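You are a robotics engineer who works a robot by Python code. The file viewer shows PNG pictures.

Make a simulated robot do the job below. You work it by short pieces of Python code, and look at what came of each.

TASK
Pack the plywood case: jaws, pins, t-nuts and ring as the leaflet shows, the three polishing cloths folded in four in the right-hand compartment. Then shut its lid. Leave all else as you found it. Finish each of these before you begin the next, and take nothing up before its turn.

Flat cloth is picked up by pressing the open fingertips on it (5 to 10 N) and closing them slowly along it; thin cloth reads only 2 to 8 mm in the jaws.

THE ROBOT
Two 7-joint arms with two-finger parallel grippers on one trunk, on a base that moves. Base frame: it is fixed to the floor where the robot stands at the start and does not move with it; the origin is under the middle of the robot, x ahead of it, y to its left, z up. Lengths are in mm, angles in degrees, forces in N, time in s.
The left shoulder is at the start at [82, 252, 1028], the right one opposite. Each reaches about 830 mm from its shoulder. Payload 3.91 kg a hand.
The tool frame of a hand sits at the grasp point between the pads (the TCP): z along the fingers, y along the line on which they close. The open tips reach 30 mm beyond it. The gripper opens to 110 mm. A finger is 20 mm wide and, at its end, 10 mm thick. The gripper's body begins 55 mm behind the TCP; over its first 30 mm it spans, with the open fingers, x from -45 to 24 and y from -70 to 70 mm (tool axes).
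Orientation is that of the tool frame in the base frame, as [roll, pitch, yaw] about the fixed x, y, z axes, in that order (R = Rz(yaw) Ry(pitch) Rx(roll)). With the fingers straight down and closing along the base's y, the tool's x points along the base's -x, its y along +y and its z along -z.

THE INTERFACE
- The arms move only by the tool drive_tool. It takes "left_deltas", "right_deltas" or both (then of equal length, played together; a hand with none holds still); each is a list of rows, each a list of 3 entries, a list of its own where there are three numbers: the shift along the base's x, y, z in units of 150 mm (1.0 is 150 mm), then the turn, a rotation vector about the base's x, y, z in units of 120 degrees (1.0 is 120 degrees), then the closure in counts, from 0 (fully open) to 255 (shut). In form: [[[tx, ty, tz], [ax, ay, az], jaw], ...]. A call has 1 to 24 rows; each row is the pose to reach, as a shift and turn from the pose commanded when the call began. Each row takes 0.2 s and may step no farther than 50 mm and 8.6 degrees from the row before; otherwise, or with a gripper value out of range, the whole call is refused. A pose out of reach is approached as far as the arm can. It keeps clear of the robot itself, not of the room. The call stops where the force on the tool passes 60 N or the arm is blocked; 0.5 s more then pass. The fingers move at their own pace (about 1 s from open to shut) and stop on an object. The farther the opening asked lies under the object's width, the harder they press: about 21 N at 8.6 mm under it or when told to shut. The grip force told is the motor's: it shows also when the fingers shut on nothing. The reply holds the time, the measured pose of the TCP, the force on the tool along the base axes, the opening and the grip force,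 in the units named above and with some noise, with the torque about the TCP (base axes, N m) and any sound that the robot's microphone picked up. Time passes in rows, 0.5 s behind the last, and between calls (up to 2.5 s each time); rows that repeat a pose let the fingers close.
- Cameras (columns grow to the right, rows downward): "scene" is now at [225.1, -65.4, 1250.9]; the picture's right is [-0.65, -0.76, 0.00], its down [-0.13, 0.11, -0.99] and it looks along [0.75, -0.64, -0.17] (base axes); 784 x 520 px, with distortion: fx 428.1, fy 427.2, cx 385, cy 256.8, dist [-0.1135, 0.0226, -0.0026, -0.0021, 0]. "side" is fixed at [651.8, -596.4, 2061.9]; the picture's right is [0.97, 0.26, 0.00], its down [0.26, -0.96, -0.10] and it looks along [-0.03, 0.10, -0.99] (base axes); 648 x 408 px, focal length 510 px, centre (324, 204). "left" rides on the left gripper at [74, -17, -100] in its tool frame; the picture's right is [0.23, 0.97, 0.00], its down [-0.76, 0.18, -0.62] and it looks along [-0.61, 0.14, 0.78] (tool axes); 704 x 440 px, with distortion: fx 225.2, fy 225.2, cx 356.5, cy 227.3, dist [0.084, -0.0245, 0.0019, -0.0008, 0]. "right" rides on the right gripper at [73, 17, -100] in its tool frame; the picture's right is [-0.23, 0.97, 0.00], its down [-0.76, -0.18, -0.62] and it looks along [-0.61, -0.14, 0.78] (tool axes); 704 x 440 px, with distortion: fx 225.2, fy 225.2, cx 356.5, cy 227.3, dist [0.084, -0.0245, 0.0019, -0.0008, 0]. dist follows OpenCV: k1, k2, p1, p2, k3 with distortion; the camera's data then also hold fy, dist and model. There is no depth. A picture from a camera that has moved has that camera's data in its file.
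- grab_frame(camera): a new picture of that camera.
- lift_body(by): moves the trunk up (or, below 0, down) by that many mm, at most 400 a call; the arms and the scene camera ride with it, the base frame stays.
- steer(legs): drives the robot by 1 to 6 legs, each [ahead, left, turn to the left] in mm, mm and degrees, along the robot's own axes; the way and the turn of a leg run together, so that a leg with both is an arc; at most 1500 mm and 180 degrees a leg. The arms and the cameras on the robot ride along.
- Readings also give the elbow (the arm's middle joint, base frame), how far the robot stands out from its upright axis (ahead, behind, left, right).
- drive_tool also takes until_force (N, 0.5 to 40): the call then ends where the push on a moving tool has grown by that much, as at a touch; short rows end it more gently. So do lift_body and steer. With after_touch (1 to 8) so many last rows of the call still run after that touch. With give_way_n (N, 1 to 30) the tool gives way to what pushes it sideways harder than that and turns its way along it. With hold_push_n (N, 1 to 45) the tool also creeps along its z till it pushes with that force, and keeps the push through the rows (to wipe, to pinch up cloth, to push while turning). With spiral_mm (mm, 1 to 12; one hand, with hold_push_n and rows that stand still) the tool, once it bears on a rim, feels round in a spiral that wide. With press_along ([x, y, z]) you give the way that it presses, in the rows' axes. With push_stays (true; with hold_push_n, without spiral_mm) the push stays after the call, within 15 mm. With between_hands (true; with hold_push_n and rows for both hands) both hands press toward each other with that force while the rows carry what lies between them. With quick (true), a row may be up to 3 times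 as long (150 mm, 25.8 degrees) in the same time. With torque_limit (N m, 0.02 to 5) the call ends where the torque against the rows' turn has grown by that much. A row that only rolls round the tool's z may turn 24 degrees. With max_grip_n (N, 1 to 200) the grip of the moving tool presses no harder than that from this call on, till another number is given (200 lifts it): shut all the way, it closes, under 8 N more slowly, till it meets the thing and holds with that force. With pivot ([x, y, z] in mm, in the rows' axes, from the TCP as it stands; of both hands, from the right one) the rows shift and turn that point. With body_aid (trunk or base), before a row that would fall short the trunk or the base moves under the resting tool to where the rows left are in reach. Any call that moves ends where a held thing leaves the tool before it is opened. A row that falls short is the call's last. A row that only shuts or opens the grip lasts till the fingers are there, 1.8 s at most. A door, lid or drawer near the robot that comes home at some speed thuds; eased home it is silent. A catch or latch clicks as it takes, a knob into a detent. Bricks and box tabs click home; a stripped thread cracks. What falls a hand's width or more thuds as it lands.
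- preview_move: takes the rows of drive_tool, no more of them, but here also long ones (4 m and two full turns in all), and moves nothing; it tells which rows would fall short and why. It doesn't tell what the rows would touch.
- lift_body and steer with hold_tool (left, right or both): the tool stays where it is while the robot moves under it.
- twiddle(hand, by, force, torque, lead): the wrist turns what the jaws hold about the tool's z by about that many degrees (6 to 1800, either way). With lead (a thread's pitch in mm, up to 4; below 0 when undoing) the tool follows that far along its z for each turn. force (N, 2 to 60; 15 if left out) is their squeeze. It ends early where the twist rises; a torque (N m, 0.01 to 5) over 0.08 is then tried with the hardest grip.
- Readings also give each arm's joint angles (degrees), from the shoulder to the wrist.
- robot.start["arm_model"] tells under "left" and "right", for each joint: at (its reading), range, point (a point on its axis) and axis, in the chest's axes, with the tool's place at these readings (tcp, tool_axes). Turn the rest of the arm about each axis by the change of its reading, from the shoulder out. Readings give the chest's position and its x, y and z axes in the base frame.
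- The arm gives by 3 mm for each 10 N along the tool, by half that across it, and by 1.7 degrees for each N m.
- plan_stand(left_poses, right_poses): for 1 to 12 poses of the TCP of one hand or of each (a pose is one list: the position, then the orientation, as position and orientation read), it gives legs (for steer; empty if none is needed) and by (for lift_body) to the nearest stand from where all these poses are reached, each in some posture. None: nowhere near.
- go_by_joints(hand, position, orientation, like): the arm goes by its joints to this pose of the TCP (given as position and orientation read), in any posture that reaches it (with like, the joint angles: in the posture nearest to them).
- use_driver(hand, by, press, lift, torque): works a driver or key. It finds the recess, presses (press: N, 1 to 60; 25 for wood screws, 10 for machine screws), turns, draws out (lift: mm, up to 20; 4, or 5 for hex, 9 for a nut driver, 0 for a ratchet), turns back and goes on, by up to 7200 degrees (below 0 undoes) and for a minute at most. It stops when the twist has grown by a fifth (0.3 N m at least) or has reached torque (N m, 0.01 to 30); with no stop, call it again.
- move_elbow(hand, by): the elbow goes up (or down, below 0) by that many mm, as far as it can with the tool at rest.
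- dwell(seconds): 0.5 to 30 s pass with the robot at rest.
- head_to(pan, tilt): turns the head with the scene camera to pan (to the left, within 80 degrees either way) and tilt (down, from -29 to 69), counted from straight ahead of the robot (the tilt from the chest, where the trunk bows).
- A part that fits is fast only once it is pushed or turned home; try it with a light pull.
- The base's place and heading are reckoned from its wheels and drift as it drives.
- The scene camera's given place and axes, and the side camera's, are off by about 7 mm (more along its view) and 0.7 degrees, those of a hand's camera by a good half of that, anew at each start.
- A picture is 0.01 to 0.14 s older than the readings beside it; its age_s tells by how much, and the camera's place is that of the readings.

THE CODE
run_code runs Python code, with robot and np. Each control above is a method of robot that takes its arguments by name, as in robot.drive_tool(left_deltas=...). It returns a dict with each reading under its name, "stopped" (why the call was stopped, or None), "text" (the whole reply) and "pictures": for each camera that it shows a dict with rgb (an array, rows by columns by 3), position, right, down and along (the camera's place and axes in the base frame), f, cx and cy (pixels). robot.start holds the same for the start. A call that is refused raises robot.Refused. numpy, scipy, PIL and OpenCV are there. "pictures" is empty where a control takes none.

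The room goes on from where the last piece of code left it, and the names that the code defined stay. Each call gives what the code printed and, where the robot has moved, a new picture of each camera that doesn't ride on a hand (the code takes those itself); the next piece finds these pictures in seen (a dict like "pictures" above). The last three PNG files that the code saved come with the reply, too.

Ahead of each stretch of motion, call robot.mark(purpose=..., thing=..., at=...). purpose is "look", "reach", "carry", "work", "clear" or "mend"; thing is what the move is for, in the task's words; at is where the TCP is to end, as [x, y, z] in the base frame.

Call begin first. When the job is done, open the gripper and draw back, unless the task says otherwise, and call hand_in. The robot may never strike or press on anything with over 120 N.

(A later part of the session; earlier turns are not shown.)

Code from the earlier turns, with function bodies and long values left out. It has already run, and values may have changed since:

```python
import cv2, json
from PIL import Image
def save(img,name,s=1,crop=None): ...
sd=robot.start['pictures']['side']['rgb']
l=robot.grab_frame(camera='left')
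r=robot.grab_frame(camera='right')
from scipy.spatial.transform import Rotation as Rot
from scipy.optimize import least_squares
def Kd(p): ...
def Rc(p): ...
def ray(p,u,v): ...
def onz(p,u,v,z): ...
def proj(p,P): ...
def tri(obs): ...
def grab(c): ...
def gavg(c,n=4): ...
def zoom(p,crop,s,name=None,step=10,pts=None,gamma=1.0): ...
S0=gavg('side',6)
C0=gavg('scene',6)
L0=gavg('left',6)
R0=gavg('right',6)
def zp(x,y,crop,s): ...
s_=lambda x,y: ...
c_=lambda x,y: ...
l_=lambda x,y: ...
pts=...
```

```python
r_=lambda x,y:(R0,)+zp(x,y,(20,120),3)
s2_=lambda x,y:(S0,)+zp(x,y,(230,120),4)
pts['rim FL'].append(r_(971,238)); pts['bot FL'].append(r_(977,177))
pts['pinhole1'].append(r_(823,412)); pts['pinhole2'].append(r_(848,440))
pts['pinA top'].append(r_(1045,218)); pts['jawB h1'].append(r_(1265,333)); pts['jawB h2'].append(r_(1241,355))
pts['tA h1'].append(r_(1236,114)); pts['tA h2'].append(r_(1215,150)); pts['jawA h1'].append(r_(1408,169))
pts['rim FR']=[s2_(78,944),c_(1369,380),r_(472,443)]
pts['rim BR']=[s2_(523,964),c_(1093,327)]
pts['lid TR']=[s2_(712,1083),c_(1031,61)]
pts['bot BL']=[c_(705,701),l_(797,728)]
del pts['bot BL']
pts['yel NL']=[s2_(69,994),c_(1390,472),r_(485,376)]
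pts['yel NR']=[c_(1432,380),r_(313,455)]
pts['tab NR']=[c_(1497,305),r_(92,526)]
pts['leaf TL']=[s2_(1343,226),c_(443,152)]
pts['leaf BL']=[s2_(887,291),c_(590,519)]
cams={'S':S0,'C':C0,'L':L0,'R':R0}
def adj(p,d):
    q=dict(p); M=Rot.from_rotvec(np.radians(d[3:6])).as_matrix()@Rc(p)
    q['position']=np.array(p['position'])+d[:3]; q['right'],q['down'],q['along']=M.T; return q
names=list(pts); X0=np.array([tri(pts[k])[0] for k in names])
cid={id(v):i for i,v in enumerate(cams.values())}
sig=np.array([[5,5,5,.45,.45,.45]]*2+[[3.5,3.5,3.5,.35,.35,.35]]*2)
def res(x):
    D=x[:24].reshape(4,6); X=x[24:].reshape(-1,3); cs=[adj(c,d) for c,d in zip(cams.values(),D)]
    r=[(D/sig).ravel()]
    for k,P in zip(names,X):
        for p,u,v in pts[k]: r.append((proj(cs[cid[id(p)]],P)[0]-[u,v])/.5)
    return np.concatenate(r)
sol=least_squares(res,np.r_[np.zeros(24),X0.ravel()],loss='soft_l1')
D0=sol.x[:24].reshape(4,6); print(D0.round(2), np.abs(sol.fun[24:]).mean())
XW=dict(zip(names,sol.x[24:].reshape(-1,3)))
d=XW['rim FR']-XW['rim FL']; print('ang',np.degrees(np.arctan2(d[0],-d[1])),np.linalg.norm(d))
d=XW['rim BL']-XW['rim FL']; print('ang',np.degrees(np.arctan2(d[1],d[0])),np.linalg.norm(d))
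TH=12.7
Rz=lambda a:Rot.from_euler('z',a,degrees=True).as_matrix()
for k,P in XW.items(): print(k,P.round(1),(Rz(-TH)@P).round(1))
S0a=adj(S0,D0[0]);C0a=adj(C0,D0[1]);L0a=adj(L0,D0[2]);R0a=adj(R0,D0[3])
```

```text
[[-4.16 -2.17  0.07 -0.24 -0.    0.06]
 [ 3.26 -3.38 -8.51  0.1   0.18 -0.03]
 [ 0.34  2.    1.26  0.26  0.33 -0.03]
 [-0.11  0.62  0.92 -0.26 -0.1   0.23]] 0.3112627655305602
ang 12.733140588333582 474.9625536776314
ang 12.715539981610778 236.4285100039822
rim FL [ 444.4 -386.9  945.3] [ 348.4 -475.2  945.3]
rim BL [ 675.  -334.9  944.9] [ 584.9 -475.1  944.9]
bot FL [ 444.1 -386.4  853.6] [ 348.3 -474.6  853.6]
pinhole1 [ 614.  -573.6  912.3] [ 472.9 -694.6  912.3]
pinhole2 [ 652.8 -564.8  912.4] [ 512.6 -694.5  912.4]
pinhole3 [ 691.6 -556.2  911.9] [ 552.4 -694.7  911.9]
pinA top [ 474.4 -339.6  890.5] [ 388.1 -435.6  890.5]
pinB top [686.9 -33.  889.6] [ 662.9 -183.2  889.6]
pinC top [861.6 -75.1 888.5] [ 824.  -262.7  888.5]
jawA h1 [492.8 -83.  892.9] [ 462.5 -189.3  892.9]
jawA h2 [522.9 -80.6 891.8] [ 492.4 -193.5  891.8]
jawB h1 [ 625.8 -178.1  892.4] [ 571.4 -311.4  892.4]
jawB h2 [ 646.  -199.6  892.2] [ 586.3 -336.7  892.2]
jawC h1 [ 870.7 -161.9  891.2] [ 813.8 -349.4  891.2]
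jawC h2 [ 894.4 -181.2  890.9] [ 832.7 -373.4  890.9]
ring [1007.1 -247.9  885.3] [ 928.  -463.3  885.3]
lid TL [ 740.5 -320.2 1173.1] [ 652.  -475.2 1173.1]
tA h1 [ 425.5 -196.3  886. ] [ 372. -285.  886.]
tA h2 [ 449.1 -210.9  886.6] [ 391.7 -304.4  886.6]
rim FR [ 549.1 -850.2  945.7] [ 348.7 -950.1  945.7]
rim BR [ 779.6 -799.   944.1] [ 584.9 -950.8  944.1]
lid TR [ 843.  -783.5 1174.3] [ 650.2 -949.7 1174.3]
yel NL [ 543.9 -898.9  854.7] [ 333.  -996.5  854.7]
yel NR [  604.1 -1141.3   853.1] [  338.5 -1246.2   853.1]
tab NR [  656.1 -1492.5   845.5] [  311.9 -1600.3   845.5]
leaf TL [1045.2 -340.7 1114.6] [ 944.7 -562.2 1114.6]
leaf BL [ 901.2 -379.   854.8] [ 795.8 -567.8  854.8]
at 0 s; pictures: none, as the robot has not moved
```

```python
T_=lambda P:Rz(-TH)@np.array(P,float)
B_=lambda P:Rz(TH)@np.array(P,float)
def sa(x,y,z): return T_(onz(S0a,*zp(x,y,(240,0),5),z)).round(1)
def sa2(x,y,z): return T_(onz(S0a,*zp(x,y,(230,120),4),z)).round(1)
for n,ps,z in [('jp1',[(372,810),(402,772),(587,780),(584,860),(398,851)],912),('jp2',[(367,940),(398,900),(581,908),(579,990),(394,981)],912),('jp3',[(361,1072),(393,1030),(576,1038),(573,1122),(389,1114)],912),
 ('tp1',[(192,765),(296,769),(294,825),(190,821)],912),('tp2',[(186,871),(290,875),(288,932),(183,928)],912),('tp3',[(180,980),(286,984),(284,1042),(177,1038)],912),('rp',[(155,1160),(293,1165),(226,1091),(222,1231)],912),
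 ('jawA',[(315,122),(345,91),(515,121),(505,190),(335,160)],892),('jawB',[(557,372),(617,335),(705,483),(680,524),(643,518)],892),('jawC',[(1060,455),(1085,424),(1122,426),(1225,568),(1170,612)],891),
 ('tB',[(996,270),(1029,312)],886),('tC',[(960,984),(986,1037)],886),('ring',[(1297,748),(1426,748)],885),('div',[(105,1266),(595,1284)],914),('edge',[(90,0),(17,1290)],853)]:
    print(n,[tuple(sa(x,y,z)[:2]) for x,y in ps])
print('cloth',[tuple(sa2(x,y,854)[:2]) for x,y in [(69,994),(501,1009),(588,1021),(1021,1061)]],'back edge',sa2(1335,100,853))
AM=robot.start['arm_model']
def fk(side,q,full=False):
    m=AM[side]; M=np.eye(4); Ps=[];As=[]
    for i in range(7):
        p=np.array(m['point'][i]);a=np.array(m['axis'][i]);a=a/np.linalg.norm(a)
        Ps.append(M[:3,:3]@p+M[:3,3]);As.append(M[:3,:3]@a)
        R=Rot.from_rotvec(a*np.radians(q[i]-m['at'][i])).as_matrix()
        Ti=np.eye(4);Ti[:3,:3]=R;Ti[:3,3]=p-R@p; M=M@Ti
    P=M[:3,:3]@np.array(m['tcp'])+M[:3,3]; Rt=M[:3,:3]@np.array(m['tool_axes']).T
    return (P,Rt,np.array(Ps),np.array(As)) if full else (P,Rt)
st=robot.start
for s in('left','right'):
    P,Rt,Ps,As=fk(s,st[s+'_joint angles'],True); CA=np.array(st['chest axes']).T
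    print(s,CA@P+st['chest position'],(CA@Rt).round(2),(Ps@CA.T+st['chest position']).round(0))
    print(fk(s,np.zeros(7),True)[2].round(0),fk(s,np.zeros(7))[0],fk(s,np.zeros(7))[1].round(2))
```

```text
jp1 [(np.float64(467.0), np.float64(-518.7)), (np.float64(479.9), np.float64(-500.5)), (np.float64(564.5), np.float64(-500.5)), (np.float64(564.5), np.float64(-537.5)), (np.float64(479.7), np.float64(-537.1))]
jp2 [(np.float64(467.5), np.float64(-578.5)), (np.float64(480.7), np.float64(-559.6)), (np.float64(564.0), np.float64(-559.6)), (np.float64(564.5), np.float64(-597.1)), (np.float64(480.6), np.float64(-596.7))]
jp3 [(np.float64(467.5), np.float64(-638.7)), (np.float64(481.1), np.float64(-619.0)), (np.float64(564.0), np.float64(-619.0)), (np.float64(564.1), np.float64(-657.1)), (np.float64(481.0), np.float64(-657.1))]
tp1 [(np.float64(383.8), np.float64(-501.5)), (np.float64(431.4), np.float64(-501.3)), (np.float64(431.8), np.float64(-527.2)), (np.float64(384.3), np.float64(-527.4))]
tp2 [(np.float64(383.7), np.float64(-550.5)), (np.float64(431.1), np.float64(-550.3)), (np.float64(431.5), np.float64(-576.4)), (np.float64(383.7), np.float64(-576.7))]
tp3 [(np.float64(383.6), np.float64(-600.5)), (np.float64(431.7), np.float64(-600.2)), (np.float64(432.1), np.float64(-626.6)), (np.float64(383.6), np.float64(-626.9))]
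rp [(np.float64(376.7), np.float64(-682.4)), (np.float64(438.9), np.float64(-682.0)), (np.float64(407.0), np.float64(-649.9)), (np.float64(408.5), np.float64(-713.0))]
jawA [(np.float64(424.1), np.float64(-184.3)), (np.float64(437.6), np.float64(-168.3)), (np.float64(519.3), np.float64(-179.7)), (np.float64(515.9), np.float64(-214.0)), (np.float64(434.5), np.float64(-202.7))]
jawB [(np.float64(544.1), np.float64(-302.0)), (np.float64(571.7), np.float64(-282.8)), (np.float64(615.7), np.float64(-352.7)), (np.float64(604.6), np.float64(-372.9)), (np.float64(587.2), np.float64(-370.8))]
jawC [(np.float64(782.4), np.float64(-331.6)), (np.float64(793.8), np.float64(-316.1)), (np.float64(811.3), np.float64(-316.3)), (np.float64(860.7), np.float64(-382.6)), (np.float64(835.3), np.float64(-404.8))]
tB [(np.float64(751.3), np.float64(-240.7)), (np.float64(767.5), np.float64(-260.7))]
tC [(np.float64(742.2), np.float64(-583.7)), (np.float64(754.8), np.float64(-607.8))]
ring [(np.float64(897.4), np.float64(-465.6)), (np.float64(957.6), np.float64(-462.9))]
div [(np.float64(357.1), np.float64(-730.9)), (np.float64(576.6), np.float64(-729.3))]
edge [(np.float64(307.2), np.float64(-108.3)), (np.float64(308.7), np.float64(-744.2))]
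cloth [(np.float64(332.8), np.float64(-996.8)), (np.float64(581.9), np.float64(-994.2)), (np.float64(632.1), np.float64(-998.8)), (np.float64(881.3), np.float64(-1010.1))] back edge [1062.7 -440.5  853. ]
left [ 433.71407631  -37.03997965 1213.01940832] [[-1.    0.01 -0.  ]
 [ 0.01  1.   -0.01]
 [ 0.   -0.01 -1.  ]] [[  82.  182. 1028.]
 [  82.  252. 1028.]
 [ 156.  249. 1096.]
 [ 323.  212. 1256.]
 [ 373.  143. 1314.]
 [ 434.  -36. 1403.]
 [ 434.  -36. 1348.]]
[[  20.  182.    0.]
 [  20.  252.    0.]
 [  20.  252. -100.]
 [  50.  252. -333.]
 [  20.  252. -431.]
 [  20.  252. -640.]
 [  20.  252. -695.]] [  20.11485397  251.91223721 -829.98227721] [[-1. -0.  0.]
 [-0.  1.  0.]
 [-0.  0. -1.]]
right [ 287.11896606 -320.68765874 1242.34167469] [[-1.    0.01  0.  ]
 [ 0.01  1.   -0.01]
 [-0.   -0.01 -1.  ]] [[  82. -182. 1028.]
 [  82. -252. 1028.]
 [  61. -312. 1106.]
 [  36. -440. 1300.]
 [ 115. -413. 1360.]
 [ 287. -320. 1432.]
 [ 287. -320. 1377.]]
[[  20. -182.    0.]
 [  20. -252.    0.]
 [  20. -252. -100.]
 [  50. -252. -333.]
 [  20. -252. -431.]
 [  20. -252. -640.]
 [  20. -252. -695.]] [  19.92621847 -251.96660686 -829.96451408] [[-1.  0. -0.]
 [ 0.  1. -0.]
 [ 0. -0. -1.]]
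at 0 s; pictures: none, as the robot has not moved
```

```python
np.set_printoptions(suppress=True,linewidth=160,legacy='1.25')
def Rtool(yaw,tilt):
    # yaw: horizontal direction in which the fingers lean forward (tool -x); tilt from vertical
    return Rz(yaw)@Rot.from_euler('y',-tilt,degrees=True).as_matrix()@np.diag([-1.,1,-1])
def rod(a,t):
    K=np.array([[0,-a[2],a[1]],[a[2],0,-a[0]],[-a[1],a[0],0]]); return np.eye(3)+np.sin(t)*K+(1-np.cos(t))*K@K
ZM={}
for s in('left','right'):
    P,Rt,Ps,As=fk(s,np.zeros(7),True); ZM[s]=(P,Rt,Ps,As/np.linalg.norm(As,axis=1)[:,None],np.array(AM[s]['range'])); print(s,As.round(2).tolist())
def fk2(s,q):
    P0,R0_,Ps0,As0,_=ZM[s]; R=np.eye(3);t=np.zeros(3);Ps=np.zeros((7,3));As=np.zeros((7,3))
    for i in range(7):
        Ps[i]=R@Ps0[i]+t;As[i]=R@As0[i]; Ri=rod(As0[i],np.radians(q[i])); t=R@(Ps0[i]-Ri@Ps0[i])+t; R=R@Ri
    return R@P0+t,R@R0_,Ps,As
def ik(s,P,R,q0,it=60,ns=0.0):
    q=np.array(q0,float); lo,hi=ZM[s][4].T; mid=(lo+hi)/2; hw=(hi-lo)/2
    for k in range(it):
        p,r,Ps,As=fk2(s,q); e=np.r_[(P-p)/300,Rot.from_matrix(R@r.T).as_rotvec()]
        J=np.vstack([np.cross(As,p-Ps).T/300,As.T])
        free=np.ones(7)
        for _ in range(2):
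            Jf=J*free; Jp=Jf.T@np.linalg.inv(Jf@Jf.T+2e-3*np.eye(6)); dq=Jp@e
            if ns and k<it-8: dq=dq+free*((np.eye(7)-Jp@Jf)@(-ns*((q-mid)/hw)**5))
            bad=((q>=hi-1e-6)&(dq>0))|((q<=lo+1e-6)&(dq<0))
            if not bad.any():break
            free[bad]=0
        dq=np.degrees(dq); m=np.abs(dq).max()
        if m>20:dq*=20/m
        q=np.clip(q+dq,lo,hi)
        if not ns and m<1e-3:break
    p,r,Ps,As=fk2(s,q)
    return q,np.linalg.norm(P-p)+300*np.linalg.norm(Rot.from_matrix(R@r.T).as_rotvec()),Ps
CP0=np.array(st['chest position']);CA0=np.array(st['chest axes']).T
def test(s,stand,P,R,q0=None,CP=None,CA=None):
    CP=CP0 if CP is None else CP; CA=CA0 if CA is None else CA
    Q=Rz(stand[2] if len(stand)>2 else 0); o=np.array([stand[0],stand[1],0.])
    Pc=CA.T@(Q.T@(np.array(P)-o)-CP); Rc_=CA.T@Q.T@R
    if q0 is None: q0=[120,30,-70,70,-40,80,-70] if s=='left' else [120,30,70,70,40,80,70]
    q,e,Ps=ik(s,Pc,Rc_,q0,ns=.3); lo,hi=ZM[s][4].T
    W=(Ps@CA.T+CP)@Q.T+o
    return q,e,np.minimum(q-lo,hi-q).min(),W
def tcp(tip,R): return np.array(tip,float)-20*R[:,2]
def show(s,stand,items,**k):
    print('stand',s,stand)
    for n,p,y,t in items:
        R=Rtool(y,t);q,e,m,W=test(s,stand,tcp(p,R),R,**k); print('  %-8s err %5.1f marg %4.0f'%(n,e,m),q.round(0),'elb',W[3].round(0),'wr',W[5].round(0))
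items=[('jA',(475,-191,885),-8,20),('jB',(580,-326,885),126,-0),('jB2',(580,-326,885),-54,20),('jC',(822,-360,885),-52,30),('jp1',(520,-519,925),0,20),('jp2',(520,-578,925),0,20),('jp3',(520,-638,925),0,20),('jp3v',(520,-638,925),180,0),
('pA',(388,-436,882),-60,20),('pB',(663,-183,882),0,20),('pC',(824,-263,882),-10,30),('ph1',(473,-695,922),-20,25),('ph3',(552,-695,922),-20,25),('tp3',(408,-614,922),0,10),('tp1',(408,-514,922),0,10),('tA',(382,-295,880),-45,10),('tB',(759,-250,880),-51,20),('tC',(748,-596,880),-62,25),('ring',(928,-463,878),-20,30),('rp',(408,-682,920),-30,30)]
for stand in [(100,-480),(120,-560),(120,-480,-15)]: show('left',stand,items)
```

```text
left [[0.0, -1.0, 0.0], [1.0, 0.0, 0.0], [-0.0, 0.0, 1.0], [-0.0, -1.0, 0.0], [-0.0, -0.0, 1.0], [0.0, -1.0, -0.0], [-0.0, -0.0, 1.0]]
right [[0.0, -1.0, 0.0], [-1.0, 0.0, -0.0], [0.0, -0.0, -1.0], [-0.0, -1.0, 0.0], [-0.0, 0.0, -1.0], [-0.0, -1.0, 0.0], [-0.0, -0.0, -1.0]]
stand left (100, -480)
  jA       err  27.0 marg    0 [ 116.   77.  -67.  144.  -94.   90. -122.] elb [ 284.   90. 1026.] wr [ 426. -176. 1088.]
  jB       err   0.0 marg   23 [135.  39. -91. 110. -80.  92.  18.] elb [ 456.  -44. 1079.] wr [ 580. -326. 1095.]
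  jB2      err   0.0 marg   10 [ 124.   51.  -79.  122.  -91.   80. -162.] elb [ 416.   11. 1032.] wr [ 538. -268. 1082.]
  jC       err 117.3 marg    0 [ 123.   34.  -82.   79. -100.   65. -172.] elb [ 476.  -68. 1026.] wr [ 712. -262. 1065.]
  jp1      err   0.0 marg   25 [143.   7. -90. 113. -91.  90. -75.] elb [ 498. -215. 1138.] wr [ 448. -519. 1122.]
  jp2      err   0.0 marg   20 [144.  -3. -90. 102. -90.  90. -75.] elb [ 494. -273. 1139.] wr [ 448. -578. 1122.]
  jp3      err   0.0 marg   10 [144. -13. -90.  89. -90.  90. -78.] elb [ 482. -331. 1135.] wr [ 448. -638. 1122.]
  jp3v     err   0.0 marg   10 [141. -13. -90.  76. -73.  91.  89.] elb [ 486. -332. 1123.] wr [ 520. -638. 1135.]
  pA       err  30.8 marg    0 [ 131.   26.  -81.  144.  -92.   82. -121.] elb [ 491. -106. 1069.] wr [ 372. -390. 1086.]
  pB       err   0.0 marg   30 [ 127.   58.  -84.  111. -102.   85. -128.] elb [ 382.   40. 1040.] wr [ 591. -183. 1079.]
  pC       err   0.0 marg   27 [ 128.   35.  -90.   77. -104.   67. -145.] elb [ 472.  -63. 1048.] wr [ 721. -245. 1064.]
  ph1      err   0.0 marg    4 [143. -19. -88.  91. -97.  86. -88.] elb [ 469. -367. 1129.] wr [ 390. -665. 1112.]
  ph3      err   0.0 marg    6 [ 140.  -17.  -90.   80.  -99.   83. -101.] elb [ 479. -356. 1113.] wr [ 469. -665. 1112.]
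  tp3      err   0.0 marg   11 [145. -12. -86. 104. -79.  89. -64.] elb [ 480. -325. 1145.] wr [ 372. -614. 1129.]
  tp1      err   0.0 marg   21 [144.   4. -84. 123. -78.  90. -61.] elb [ 496. -232. 1145.] wr [ 372. -514. 1129.]
  tA       err  79.4 marg    0 [ 127.   53.  -75.  144.  -76.   93. -133.] elb [ 407.   19. 1049.] wr [ 420. -285. 1103.]
  tB       err  95.0 marg    0 [ 121.   45.  -78.   93.  -99.   78. -172.] elb [ 438.  -13. 1021.] wr [ 665. -216. 1072.]
  tC       err 104.9 marg    0 [ 133.    4.  -97.   62.  -84.   62. -172.] elb [ 513. -236. 1075.] wr [ 702. -480. 1071.]
  ring     err  93.4 marg    0 [ 126.  -16.  -88.    2.  -90.   62. -172.] elb [ 494. -349. 1037.] wr [ 795. -416. 1044.]
  rp       err   0.0 marg    4 [ 145.  -19.  -86.  107. -102.   85.  -82.] elb [ 468. -363. 1138.] wr [ 317. -630. 1102.]
stand left (120, -560)
  jA       err  13.6 marg    0 [  91.  101.  -46.  144.  -89.   76. -142.] elb [ 177.   23. 1071.] wr [ 414. -175. 1085.]
  jB       err   0.0 marg   20 [133.  53. -89. 118. -81.  95.  11.] elb [ 425.  -61. 1065.] wr [ 580. -326. 1095.]
  jB2      err   2.0 marg    0 [ 110.   64.  -63.  127.  -89.   85. -172.] elb [ 372.  -22. 1001.] wr [ 537. -269. 1082.]
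  jC       err 157.3 marg    0 [ 145.   45. -115.   88.  -85.   49. -172.] elb [ 445.  -93. 1109.] wr [ 701. -259. 1069.]
  jp1      err   0.0 marg   16 [143.  21. -88. 128. -90.  92. -74.] elb [ 506. -216. 1133.] wr [ 448. -519. 1122.]
  jp2      err   0.0 marg   24 [144.  10. -89. 119. -90.  91. -71.] elb [ 515. -277. 1141.] wr [ 448. -578. 1122.]
  jp3      err   0.0 marg   23 [144.   0. -89. 109. -90.  91. -71.] elb [ 515. -337. 1143.] wr [ 448. -638. 1122.]
  jp3v     err   0.0 marg   24 [141.   1. -89.  97. -73.  90.  95.] elb [ 521. -330. 1128.] wr [ 520. -638. 1135.]
  pA       err  98.6 marg    0 [ 125.   42.  -72.  144.  -82.   87. -137.] elb [ 470. -108. 1041.] wr [ 427. -407. 1102.]
  pB       err   0.0 marg   31 [ 122.   70.  -78.  111. -100.   84. -139.] elb [ 344.   -5. 1028.] wr [ 591. -183. 1079.]
  pC       err   0.0 marg   20 [ 127.   46.  -87.   82. -103.   68. -152.] elb [ 455.  -90. 1040.] wr [ 721. -245. 1064.]
  ph1      err   0.0 marg   15 [144.  -8. -87. 111. -96.  87. -80.] elb [ 509. -381. 1139.] wr [ 390. -665. 1112.]
  ph3      err   0.0 marg   19 [141.  -4. -89. 101. -99.  85. -93.] elb [ 519. -360. 1122.] wr [ 469. -665. 1112.]
  tp3      err   0.0 marg   22 [145.  -0. -84. 122. -78.  90. -57.] elb [ 512. -340. 1149.] wr [ 372. -614. 1129.]
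  tp1      err   0.0 marg    6 [143.  17. -81. 138. -76.  91. -58.] elb [ 509. -238. 1141.] wr [ 372. -514. 1129.]
  tA       err 101.9 marg    0 [ 105.   77.  -50.  144.  -71.   98. -157.] elb [ 302.   11. 1014.] wr [ 439. -250. 1107.]
  tB       err 124.0 marg    0 [ 143.   56. -109.   99.  -89.   64. -172.] elb [ 405.  -49. 1089.] wr [ 654. -231. 1069.]
  tC       err  57.4 marg    0 [ 119.   15.  -74.   80. -103.   77. -172.] elb [ 530. -249. 1005.] wr [ 693. -503. 1071.]
  ring     err   7.4 marg    0 [ 128.    4.  -93.   30.  -90.   62. -172.] elb [ 536. -316. 1048.] wr [ 824. -427. 1059.]
  rp       err   0.0 marg   14 [ 145.   -9.  -85.  125. -101.   87.  -73.] elb [ 504. -388. 1149.] wr [ 317. -629. 1102.]
stand left (120, -480, -15)
  jA       err 102.7 marg    0 [  89.  118.  -45.  144.  -76.   71. -141.] elb [ 245.   61. 1127.] wr [ 478. -141. 1107.]
  jB       err   0.0 marg   15 [131.  63. -85. 129. -80.  97.  28.] elb [ 507.  -29. 1053.] wr [ 580. -326. 1095.]
  jB2      err   0.0 marg    4 [ 113.   76.  -66.  140.  -89.   83. -156.] elb [ 449.   21. 1020.] wr [ 538. -268. 1082.]
  jC       err  44.5 marg    0 [ 127.   58.  -88.   96.  -94.   64. -172.] elb [ 528.  -53. 1040.] wr [ 736. -280. 1065.]
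  jp1      err   0.0 marg   15 [145.  22. -90. 129. -87.  94. -60.] elb [ 578. -240. 1143.] wr [ 448. -519. 1122.]
  jp2      err   0.0 marg   22 [145.  12. -91. 118. -87.  93. -60.] elb [ 574. -297. 1148.] wr [ 448. -578. 1122.]
  jp3      err   0.0 marg   22 [145.   3. -92. 106. -88.  93. -62.] elb [ 562. -352. 1147.] wr [ 448. -638. 1122.]
  jp3v     err   0.0 marg   25 [141.   6. -90.  97. -73.  90. 106.] elb [ 575. -334. 1127.] wr [ 520. -638. 1135.]
  pA       err 119.1 marg    0 [ 134.   30.  -78.  144.  -82.   88. -109.] elb [ 589. -201. 1084.] wr [ 411. -452. 1110.]
  pB       err   0.0 marg   17 [ 107.   87.  -62.  127. -101.   87. -125.] elb [ 395.   50. 1029.] wr [ 591. -183. 1079.]
  pC       err   0.0 marg   35 [ 123.   64.  -82.  100. -109.   74. -137.] elb [ 506.  -26. 1028.] wr [ 721. -245. 1064.]
  ph1      err   0.0 marg   17 [144.  -6. -90. 106. -95.  90. -73.] elb [ 545. -400. 1142.] wr [ 390. -665. 1112.]
  ph3      err   0.0 marg   23 [141.  -0. -92.  99. -98.  88. -85.] elb [ 564. -371. 1126.] wr [ 469. -665. 1112.]
  tp3      err   0.0 marg   23 [145.  -0. -86. 117. -77.  91. -48.] elb [ 556. -368. 1149.] wr [ 372. -614. 1129.]
  tp1      err   0.0 marg    8 [145.  15. -82. 136. -74.  92. -43.] elb [ 576. -284. 1147.] wr [ 372. -514. 1129.]
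  tA       err 173.7 marg    0 [ 118.   70.  -56.  144.  -63.  103. -132.] elb [ 478.   -1. 1030.] wr [ 495. -291. 1135.]
  tB       err  62.4 marg    0 [ 137.   70.  -97.  108.  -90.   74. -172.] elb [ 476.   -0. 1055.] wr [ 686. -225. 1075.]
  tC       err   0.0 marg    6 [ 127.   25.  -86.   85.  -94.   70. -166.] elb [ 597. -230. 1044.] wr [ 706. -518. 1070.]
  ring     err   0.0 marg   21 [ 128.   26.  -91.   57. -102.   65. -151.] elb [ 597. -225. 1048.] wr [ 829. -427. 1060.]
  rp       err   0.0 marg   14 [147.  -9. -88. 118. -99.  90. -67.] elb [ 533. -414. 1153.] wr [ 317. -629. 1102.]
at 0 s; pictures: none, as the robot has not moved
```

```python
last=dict(robot.start)
def pose(s,r=None):
    r=r or last
    return np.array(r[s+'_position'],float),Rot.from_euler('xyz',r[s+'_orientation'],degrees=True).as_matrix()
def row(P0,R0_,P,R,j):
    return [((np.array(P)-P0)/150).tolist(),(np.degrees(Rot.from_matrix(R@R0_.T).as_rotvec())/120).tolist(),int(j)]
def pv(s,poses,j=0):
    P0,R0_=pose(s)
    r=robot.preview_move(**{s+'_deltas':[row(P0,R0_,P,R,j) for P,R in poses]})
    return r
def rel(stand,P,R):
    Q=Rz(stand[2] if len(stand)>2 else 0); return Q.T@(np.array(P)-[stand[0],stand[1],0]),Q.T@R
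for x,y,t in [(400,-50,15),(340,-50,15),(300,-50,15),(260,-50,15),(300,-120,15),(300,-200,15),(300,-200,0),(260,-50,0)]:
    R=Rtool(0,t);r=pv('left',[(np.array([430,-40,1050.]),R),(tcp((x,y,922),R),R)]);print(x,y,t,r['text'])
print(r.keys())
```

```text
400 -50 15 every row is in reach
340 -50 15 every row is in reach
300 -50 15 left hand would fall short: row 2 (row 2: the arm would meet the robot's body; short by 130.0 mm and 0.0 degrees; the last pose is in reach with the trunk moved by 100.0 mm; with body_aid the robot looks for a place from which the rows are in reach)
260 -50 15 left hand would fall short: row 2 (row 2: the arm would meet the robot's body; short by 173.0 mm and 0.0 degrees; the last pose is in reach with the trunk moved by 150.0 mm; with body_aid the robot looks for a place from which the rows are in reach)
300 -120 15 left hand would fall short: row 2 (row 2: the arm would meet the robot's body; short by 91.0 mm and 0.0 degrees; the last pose is in reach with the trunk moved by 100.0 mm; with body_aid the robot looks for a place from which the rows are in reach)
300 -200 15 left hand would fall short: row 2 (row 2: the arm would meet the robot's body; short by 112.0 mm and 0.0 degrees; no clear posture reaches the last pose from here; it does with the base -71.0 mm ahead and -71.0 to the left; with body_aid the robot looks for a place from which the rows are in reach)
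300 -200 0 left hand would fall short: row 2 (row 2: the arm would meet the robot's body; short by 79.0 mm and 0.0 degrees; no clear posture reaches the last pose from here; it does with the base -71.0 mm ahead and -71.0 to the left; it does with the tool turned by [-21.0, 21.0, 0.0] degrees about the base axes; with body_aid the robot looks for a place from which the rows are in reach)
260 -50 0 left hand would fall short: row 2 (row 2: the arm would meet the robot's body; short by 74.0 mm and 0.0 degrees; the last pose is in reach with the trunk moved by 100.0 mm; with body_aid the robot looks for a place from which the rows are in reach)
dict_keys(['stopped', 'text', 'left hand would fall short', 'pictures'])
at 0 s; pictures: scene, side
```

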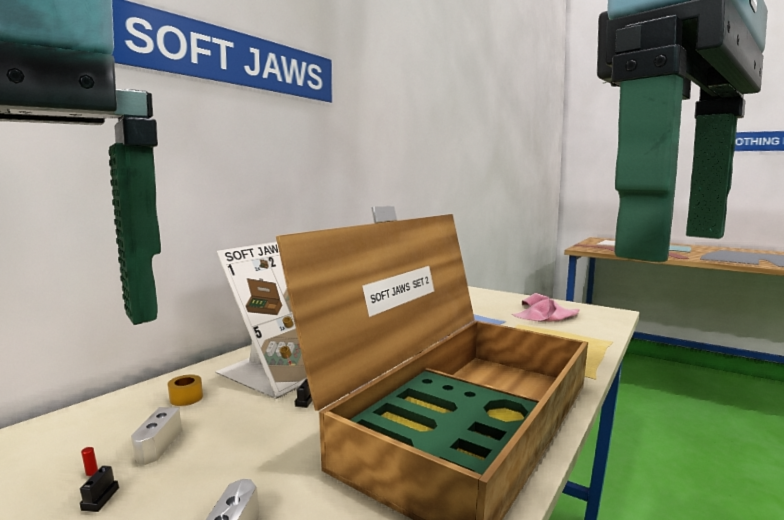

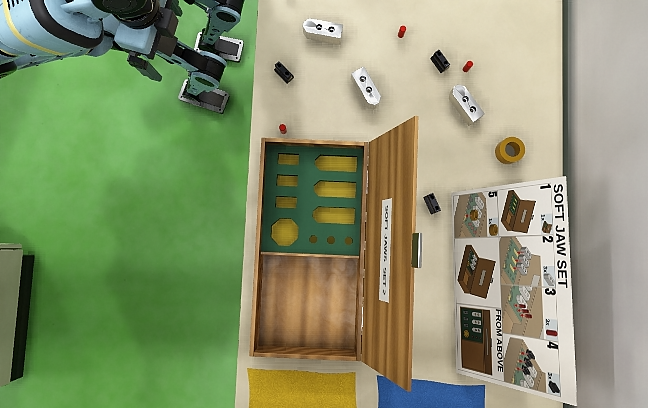

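```python
def RT(d,t,cam='out'): return Rtool(d,t) if cam=='in' else Rtool(d+180,-t)
def show(s,stand,items,**k):
    print('stand',s,stand)
    for n,p,y,t,c in items:
        R=RT(y,t,c);q,e,m,W=test(s,stand,tcp(p,R),R,q0=[130,20,-90,90,-90,85,0 if c=='out' else -70],**k); print('  %-6s err %5.1f marg %4.0f'%(n,e,m),q.round(0),'elb',W[3].round(0),'wr',W[5].round(0),'rel',rel(stand,p,R)[0][:2].round(0))
far=[('jB',(580,-326,885),126,0,'in'),('jC',(822,-360,885),-52,25,'out'),('jp1',(520,-519,925),0,0,'in'),('jp2',(520,-578,925),0,25,'out'),('jp3',(520,-638,925),0,25,'out'),('jp3i',(520,-638,925),0,10,'in'),
('pB',(663,-183,882),0,25,'out'),('pC',(824,-263,882),-10,25,'out'),('ph1',(473,-695,922),0,25,'out'),('ph3',(552,-695,922),0,25,'out'),('tp3',(408,-614,922),0,25,'out'),('tp2',(408,-564,922),0,25,'out'),('tB',(759,-250,880),-51,25,'out'),('tC',(748,-596,880),-62,25,'out'),('ring',(928,-463,878),-20,30,'out'),('rp',(408,-682,920),-30,30,'out')]
near=[('pA',(388,-436,882),-20,0,'out'),('pAi',(388,-436,882),0,0,'in'),('ph1',(473,-695,922),0,0,'in'),('tA',(382,-295,880),-45,0,'in'),('tAo',(382,-295,880),-45,0,'out'),('tp1',(408,-514,922),0,0,'in'),('tp1o',(408,-514,922),0,0,'out')]
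for stand in [(70,-430,-20),(80,-450,-25)]: show('left',stand,far)
for stand in [(0,-450,-10)]: show('left',stand,near)
show('left',(0,0,-12.7),[('jA',(475,-191,885),-8,10,'in'),('jAo',(475,-191,885),-8,25,'out'),('jB',(580,-326,885),126,0,'in')])
```

```text
stand left (70, -430, -20)
  jB     err   0.0 marg   19 [132.  60. -87. 121. -82.  96.  27.] elb [ 505.  -29. 1056.] wr [ 580. -326. 1095.] rel [444. 272.]
  jC     err   0.0 marg   40 [122.  49. -77.  76. -92.  75.  -5.] elb [ 540.  -88. 1024.] wr [ 767. -290. 1075.] rel [683. 323.]
  jp1    err   0.0 marg   22 [140.  26. -89. 108. -74.  93. -78.] elb [ 557. -213. 1112.] wr [ 520. -519. 1135.] rel [453.  70.]
  jp2    err   0.0 marg   21 [145.  12. -95. 110. -93.  94. 117.] elb [ 540. -291. 1144.] wr [ 431. -578. 1115.] rel [473.  15.]
  jp3    err   0.0 marg   22 [144.   2. -95.  97. -93.  93. 113.] elb [ 523. -345. 1141.] wr [ 431. -638. 1115.] rel [494. -42.]
  jp3i   err   0.0 marg   23 [142.   5. -92.  90. -82.  92. -76.] elb [ 533. -333. 1127.] wr [ 484. -638. 1132.] rel [494. -42.]
  pB     err   0.0 marg   18 [ 109.   85.  -65.  126. -107.   86.   60.] elb [ 401.   68. 1025.] wr [ 574. -183. 1072.] rel [473. 435.]
  pC     err   0.0 marg   36 [ 123.   58.  -80.   87. -107.   79.   39.] elb [ 514.  -39. 1028.] wr [ 737. -248. 1072.] rel [651. 415.]
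  ph1    err   0.0 marg   13 [145. -10. -95.  88. -92.  94. 116.] elb [ 489. -406. 1139.] wr [ 384. -695. 1112.] rel [ 469. -111.]
  ph3    err   0.0 marg   17 [142.  -6. -96.  79. -96.  92. 104.] elb [ 506. -390. 1124.] wr [ 463. -695. 1112.] rel [544. -84.]
  tp3    err   0.0 marg   20 [149.  -3. -92. 111. -86.  95. 133.] elb [ 500. -370. 1166.] wr [ 319. -614. 1112.] rel [381. -57.]
  tp2    err   0.0 marg   20 [150.   4. -92. 122. -85.  95. 137.] elb [ 515. -333. 1171.] wr [ 319. -564. 1112.] rel [363. -10.]
  tB     err   0.0 marg   39 [114.  70. -70.  96. -90.  76.  -5.] elb [ 471.   14. 1014.] wr [ 703. -181. 1070.] rel [586. 405.]
  tC     err   0.0 marg   43 [125.  21. -83.  70. -95.  72.   7.] elb [ 567. -245. 1034.] wr [ 706. -518. 1070.] rel [694.  76.]
  ring   err   0.0 marg   31 [ 126.   17.  -86.   33. -101.   65.   18.] elb [ 564. -271. 1041.] wr [ 829. -427. 1060.] rel [818. 262.]
  rp     err   0.0 marg   17 [ 143.   -6.  -90.  109. -102.   89.  105.] elb [ 504. -386. 1136.] wr [ 317. -630. 1102.] rel [ 404. -121.]
stand left (80, -450, -25)
  jB     err   0.0 marg   16 [127.  72. -80. 128. -81.  99.  28.] elb [ 508.  -31. 1040.] wr [ 580. -326. 1095.] rel [401. 324.]
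  jC     err   0.0 marg   39 [118.  61. -74.  86. -92.  76.  -3.] elb [ 546.  -82. 1018.] wr [ 767. -290. 1075.] rel [634. 395.]
  jp1    err   0.0 marg   21 [139.  36. -88. 118. -74.  94. -73.] elb [ 584. -219. 1105.] wr [ 520. -519. 1135.] rel [428. 123.]
  jp2    err   0.0 marg   19 [146.  20. -95. 120. -92.  96. 123.] elb [ 570. -304. 1146.] wr [ 431. -578. 1115.] rel [453.  70.]
  jp3    err   0.0 marg   20 [146.  11. -96. 108. -92.  95. 120.] elb [ 557. -358. 1147.] wr [ 431. -638. 1115.] rel [478.  16.]
  jp3i   err   0.0 marg   22 [142.  14. -92. 101. -82.  93. -69.] elb [ 568. -341. 1129.] wr [ 484. -638. 1132.] rel [478.  16.]
  pB     err   0.0 marg   14 [  92.  101.  -53.  130. -103.   77.   58.] elb [ 377.   55. 1066.] wr [ 574. -183. 1072.] rel [416. 488.]
  pC     err   0.0 marg   35 [ 118.   71.  -75.   95. -107.   80.   39.] elb [ 515.  -39. 1021.] wr [ 737. -248. 1072.] rel [595. 484.]
  ph1    err   0.0 marg   20 [146.  -2. -96.  99. -90.  95. 123.] elb [ 524. -423. 1150.] wr [ 384. -695. 1112.] rel [460. -56.]
  ph3    err   0.0 marg   22 [143.   4. -97.  91. -94.  93. 111.] elb [ 545. -398. 1133.] wr [ 463. -695. 1112.] rel [531. -23.]
  tp3    err   0.0 marg   20 [150.   3. -93. 120. -84.  95. 140.] elb [ 528. -395. 1174.] wr [ 319. -614. 1112.] rel [367. -10.]
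  tp2    err   0.0 marg   14 [151.   9. -92. 130. -82.  96. 144.] elb [ 541. -360. 1178.] wr [ 319. -564. 1112.] rel [345.  35.]
  tB     err   0.0 marg   40 [107.  82. -64. 102. -87.  75.  -7.] elb [ 465.    8. 1020.] wr [ 703. -181. 1070.] rel [531. 468.]
  tC     err   0.0 marg   42 [123.  34. -81.  83. -97.  73.  13.] elb [ 594. -233. 1029.] wr [ 706. -518. 1070.] rel [667. 150.]
  ring   err   0.0 marg   45 [ 125.   35.  -85.   56. -106.   68.   28.] elb [ 594. -229. 1035.] wr [ 829. -427. 1060.] rel [774. 347.]
  rp     err   0.0 marg   23 [ 145.    0.  -91.  117. -100.   91.  112.] elb [ 533. -413. 1144.] wr [ 317. -630. 1102.] rel [395. -72.]
stand left (0, -450, -10)
  pA     err   0.0 marg   19 [136.  29. -90. 125. -78.  89.  86.] elb [ 442. -132. 1091.] wr [ 388. -436. 1092.] rel [380.  81.]
  pAi    err   0.0 marg   19 [136.  30. -89. 125. -78.  89. -74.] elb [ 442. -132. 1090.] wr [ 388. -436. 1092.] rel [380.  81.]
  ph1    err   0.0 marg    5 [139. -18. -91.  52. -76.  94. -99.] elb [ 395. -398. 1104.] wr [ 473. -695. 1132.] rel [ 508. -159.]
  tA     err   0.0 marg    4 [ 131.   58.  -83.  140.  -78.   95. -132.] elb [ 368.   11. 1055.] wr [ 382. -295. 1090.] rel [349. 219.]
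  tAo    err   0.0 marg    4 [132.  58. -84. 140. -78.  95.  48.] elb [ 367.   12. 1059.] wr [ 382. -295. 1090.] rel [349. 219.]
  tp1    err   0.0 marg   24 [140.  16. -88. 108. -74.  91. -77.] elb [ 446. -208. 1119.] wr [ 408. -514. 1132.] rel [413.   8.]
  tp1o   err   0.0 marg   25 [141.  16. -89. 108. -73.  90. 102.] elb [ 445. -208. 1123.] wr [ 408. -514. 1132.] rel [413.   8.]
stand left (0, 0, -12.7)
  jA     err   0.0 marg   22 [136.  -1. -93.  84. -87.  88. -91.] elb [ 445.  123. 1097.] wr [ 439. -186. 1092.] rel [505. -82.]
  jAo    err   0.0 marg   22 [ 138.   -1.  -96.   94. -102.   88.  100.] elb [ 444.  123. 1103.] wr [ 387. -179. 1075.] rel [505. -82.]
  jB     err  99.5 marg    0 [133. -23. -96.  28. -78.  85.  12.] elb [ 386.   10. 1071.] wr [ 550. -250. 1093.] rel [ 637. -191.]
at 0 s; pictures: none, as the robot has not moved
```

```python
def depth(p,top,bot,ztop):
    P=onz(p,*top,ztop); zs=np.arange(ztop-60,ztop,.1); e=np.linalg.norm(proj(p,np.c_[np.full(len(zs),P[0]),np.full(len(zs),P[1]),zs])-bot,axis=1); return ztop-zs[e.argmin()],e.min()
print(depth(L0a,zp(311,754,(0,0),4),zp(337,741,(0,0),4),912),depth(L0a,zp(442,754,(0,0),4),zp(467,741,(0,0),4),912),depth(L0a,zp(139,448,(0,0),4),zp(183,438,(0,0),4),912))
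P,R=pose('left')
fp=np.array([[x,y,z] for x in(10,-10) for y in(-55,55,-65,65) for z in(30,0,-30)],float)
uv=proj(L0,fp@R.T+P)
a=zoom(L0,(170,130,300,260),6,pts=uv); b=zoom(L0,(400,170,530,300),6,pts=uv)
save(np.hstack([a,b]),'a.png')
print(R.T@(L0['position']-P),R.T@Rc(L0))
zoom(C0,(340,365,550,490),7,'b.png',gamma=.7)
```

```text
(13.099999999989336, 0.05724676608794357) (13.899999999989518, 0.2318343060612966) (17.19999999999027, 0.2483811813132369)
[  73.30736448  -18.58944945 -100.97268285] [[ 0.22853774 -0.76185215 -0.60609554]
 [ 0.97353419  0.17801697  0.14332178]
 [-0.00129471 -0.62280917  0.78237271]]
at 0 s; pictures: a.png, b.png
```

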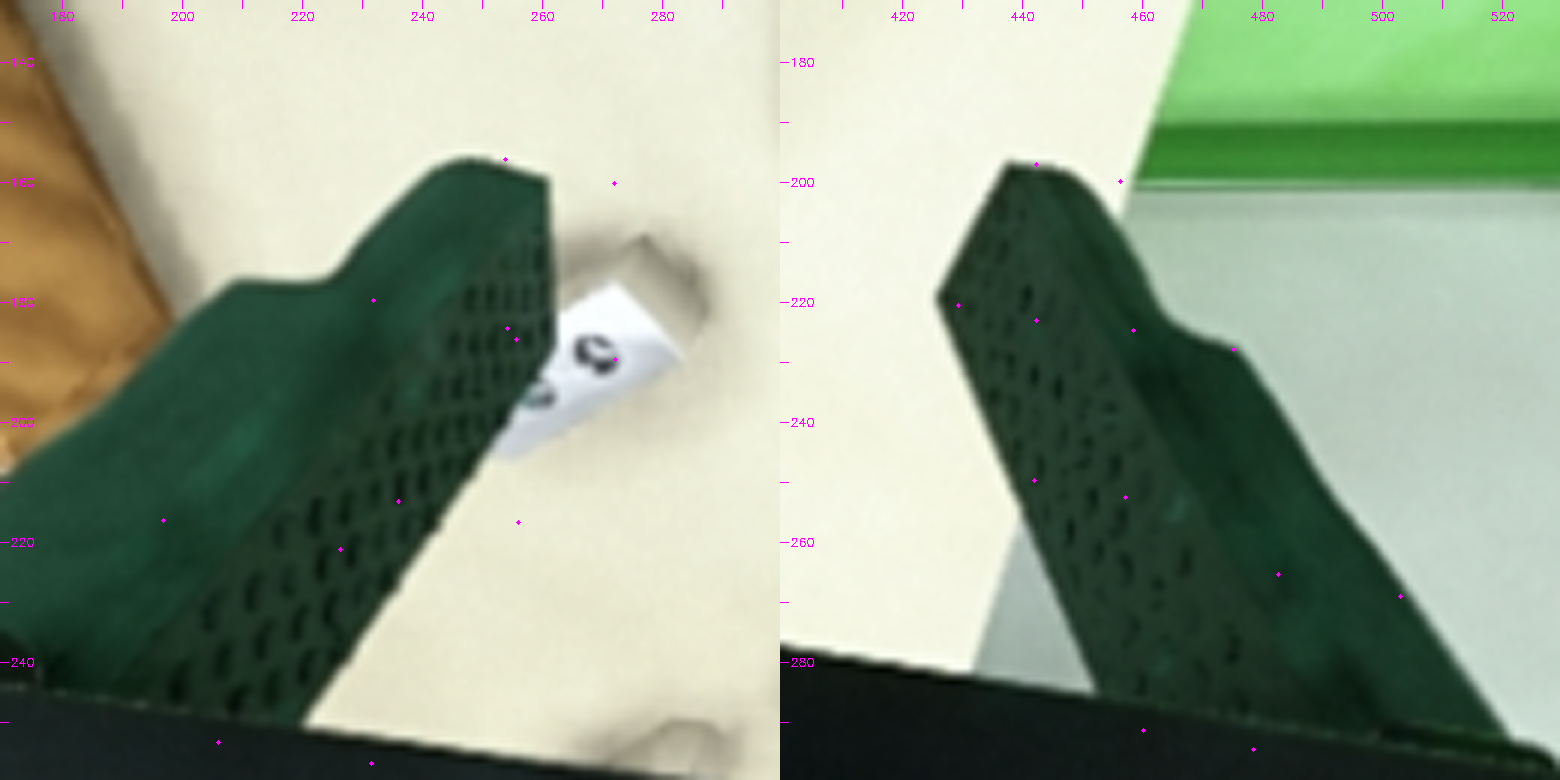

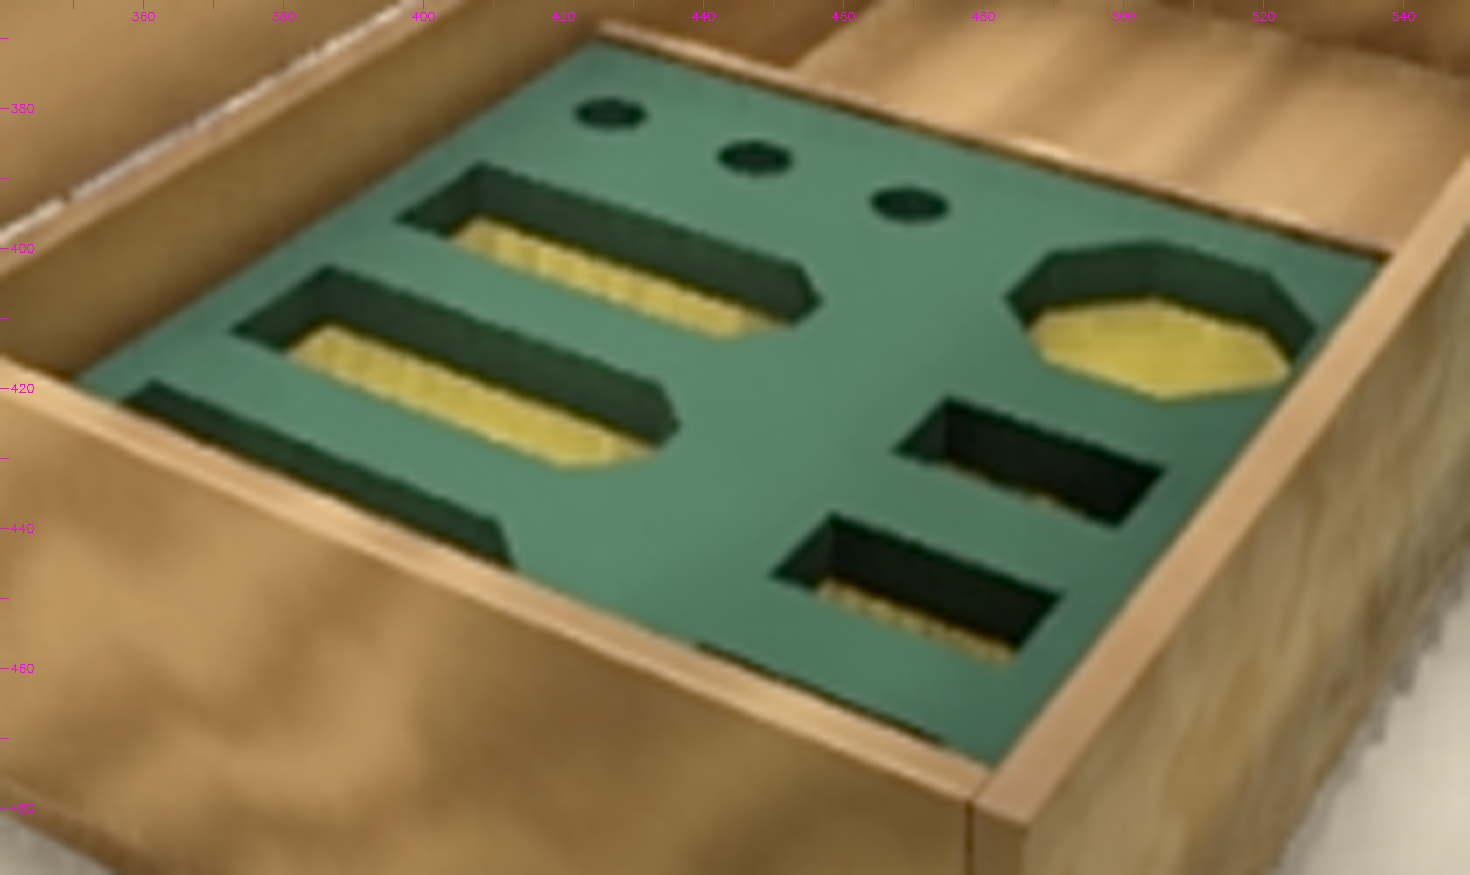

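```python
for i in range(4):
    g=robot.grab_frame(camera='left'); p=g['pictures']['left']; print(p['position'],p['along'],p['right'])
print(g['text'],g['taken'])
print(L0['position'],robot.start['pictures']['left']['position'])
for s in('left','right'):
    P,R=pose(s); p=robot.start['pictures'][s]; print(R.T@(p['position']-P)); print(R.T@Rc(p))
zoom(L0,(130,130,570,330),3.5,'a.png',gamma=.55)
zoom(R0,(130,130,570,330),3.5,'b.png',gamma=.55)
```

```text
[ 360.6  -54.  1314.2] [ 0.6068  0.1347 -0.7834] [-0.2234  0.9747 -0.0055]
[ 360.6  -54.  1314.2] [ 0.6068  0.1347 -0.7834] [-0.2234  0.9747 -0.0055]
[ 360.6  -54.  1314.2] [ 0.6068  0.1347 -0.7834] [-0.2234  0.9747 -0.0055]
[ 360.6  -54.  1314.2] [ 0.6068  0.1347 -0.7834] [-0.2234  0.9747 -0.0055]
taken 
[ 360.6  -54.  1314.2] [ 360.6  -54.  1314.2]
[  73.30736448  -18.58944945 -100.97268285]
[[ 0.22853774 -0.76185215 -0.60609554]
 [ 0.97353419  0.17801697  0.14332178]
 [-0.00129471 -0.62280917  0.78237271]]
[  73.75218583   17.45824368 -100.5216634 ]
[[-0.22630091 -0.76236645 -0.60628813]
 [ 0.97405611 -0.17814633 -0.13956566]
 [-0.00160783 -0.62214249  0.78290238]]
at 0 s; pictures: a.png, b.png
```

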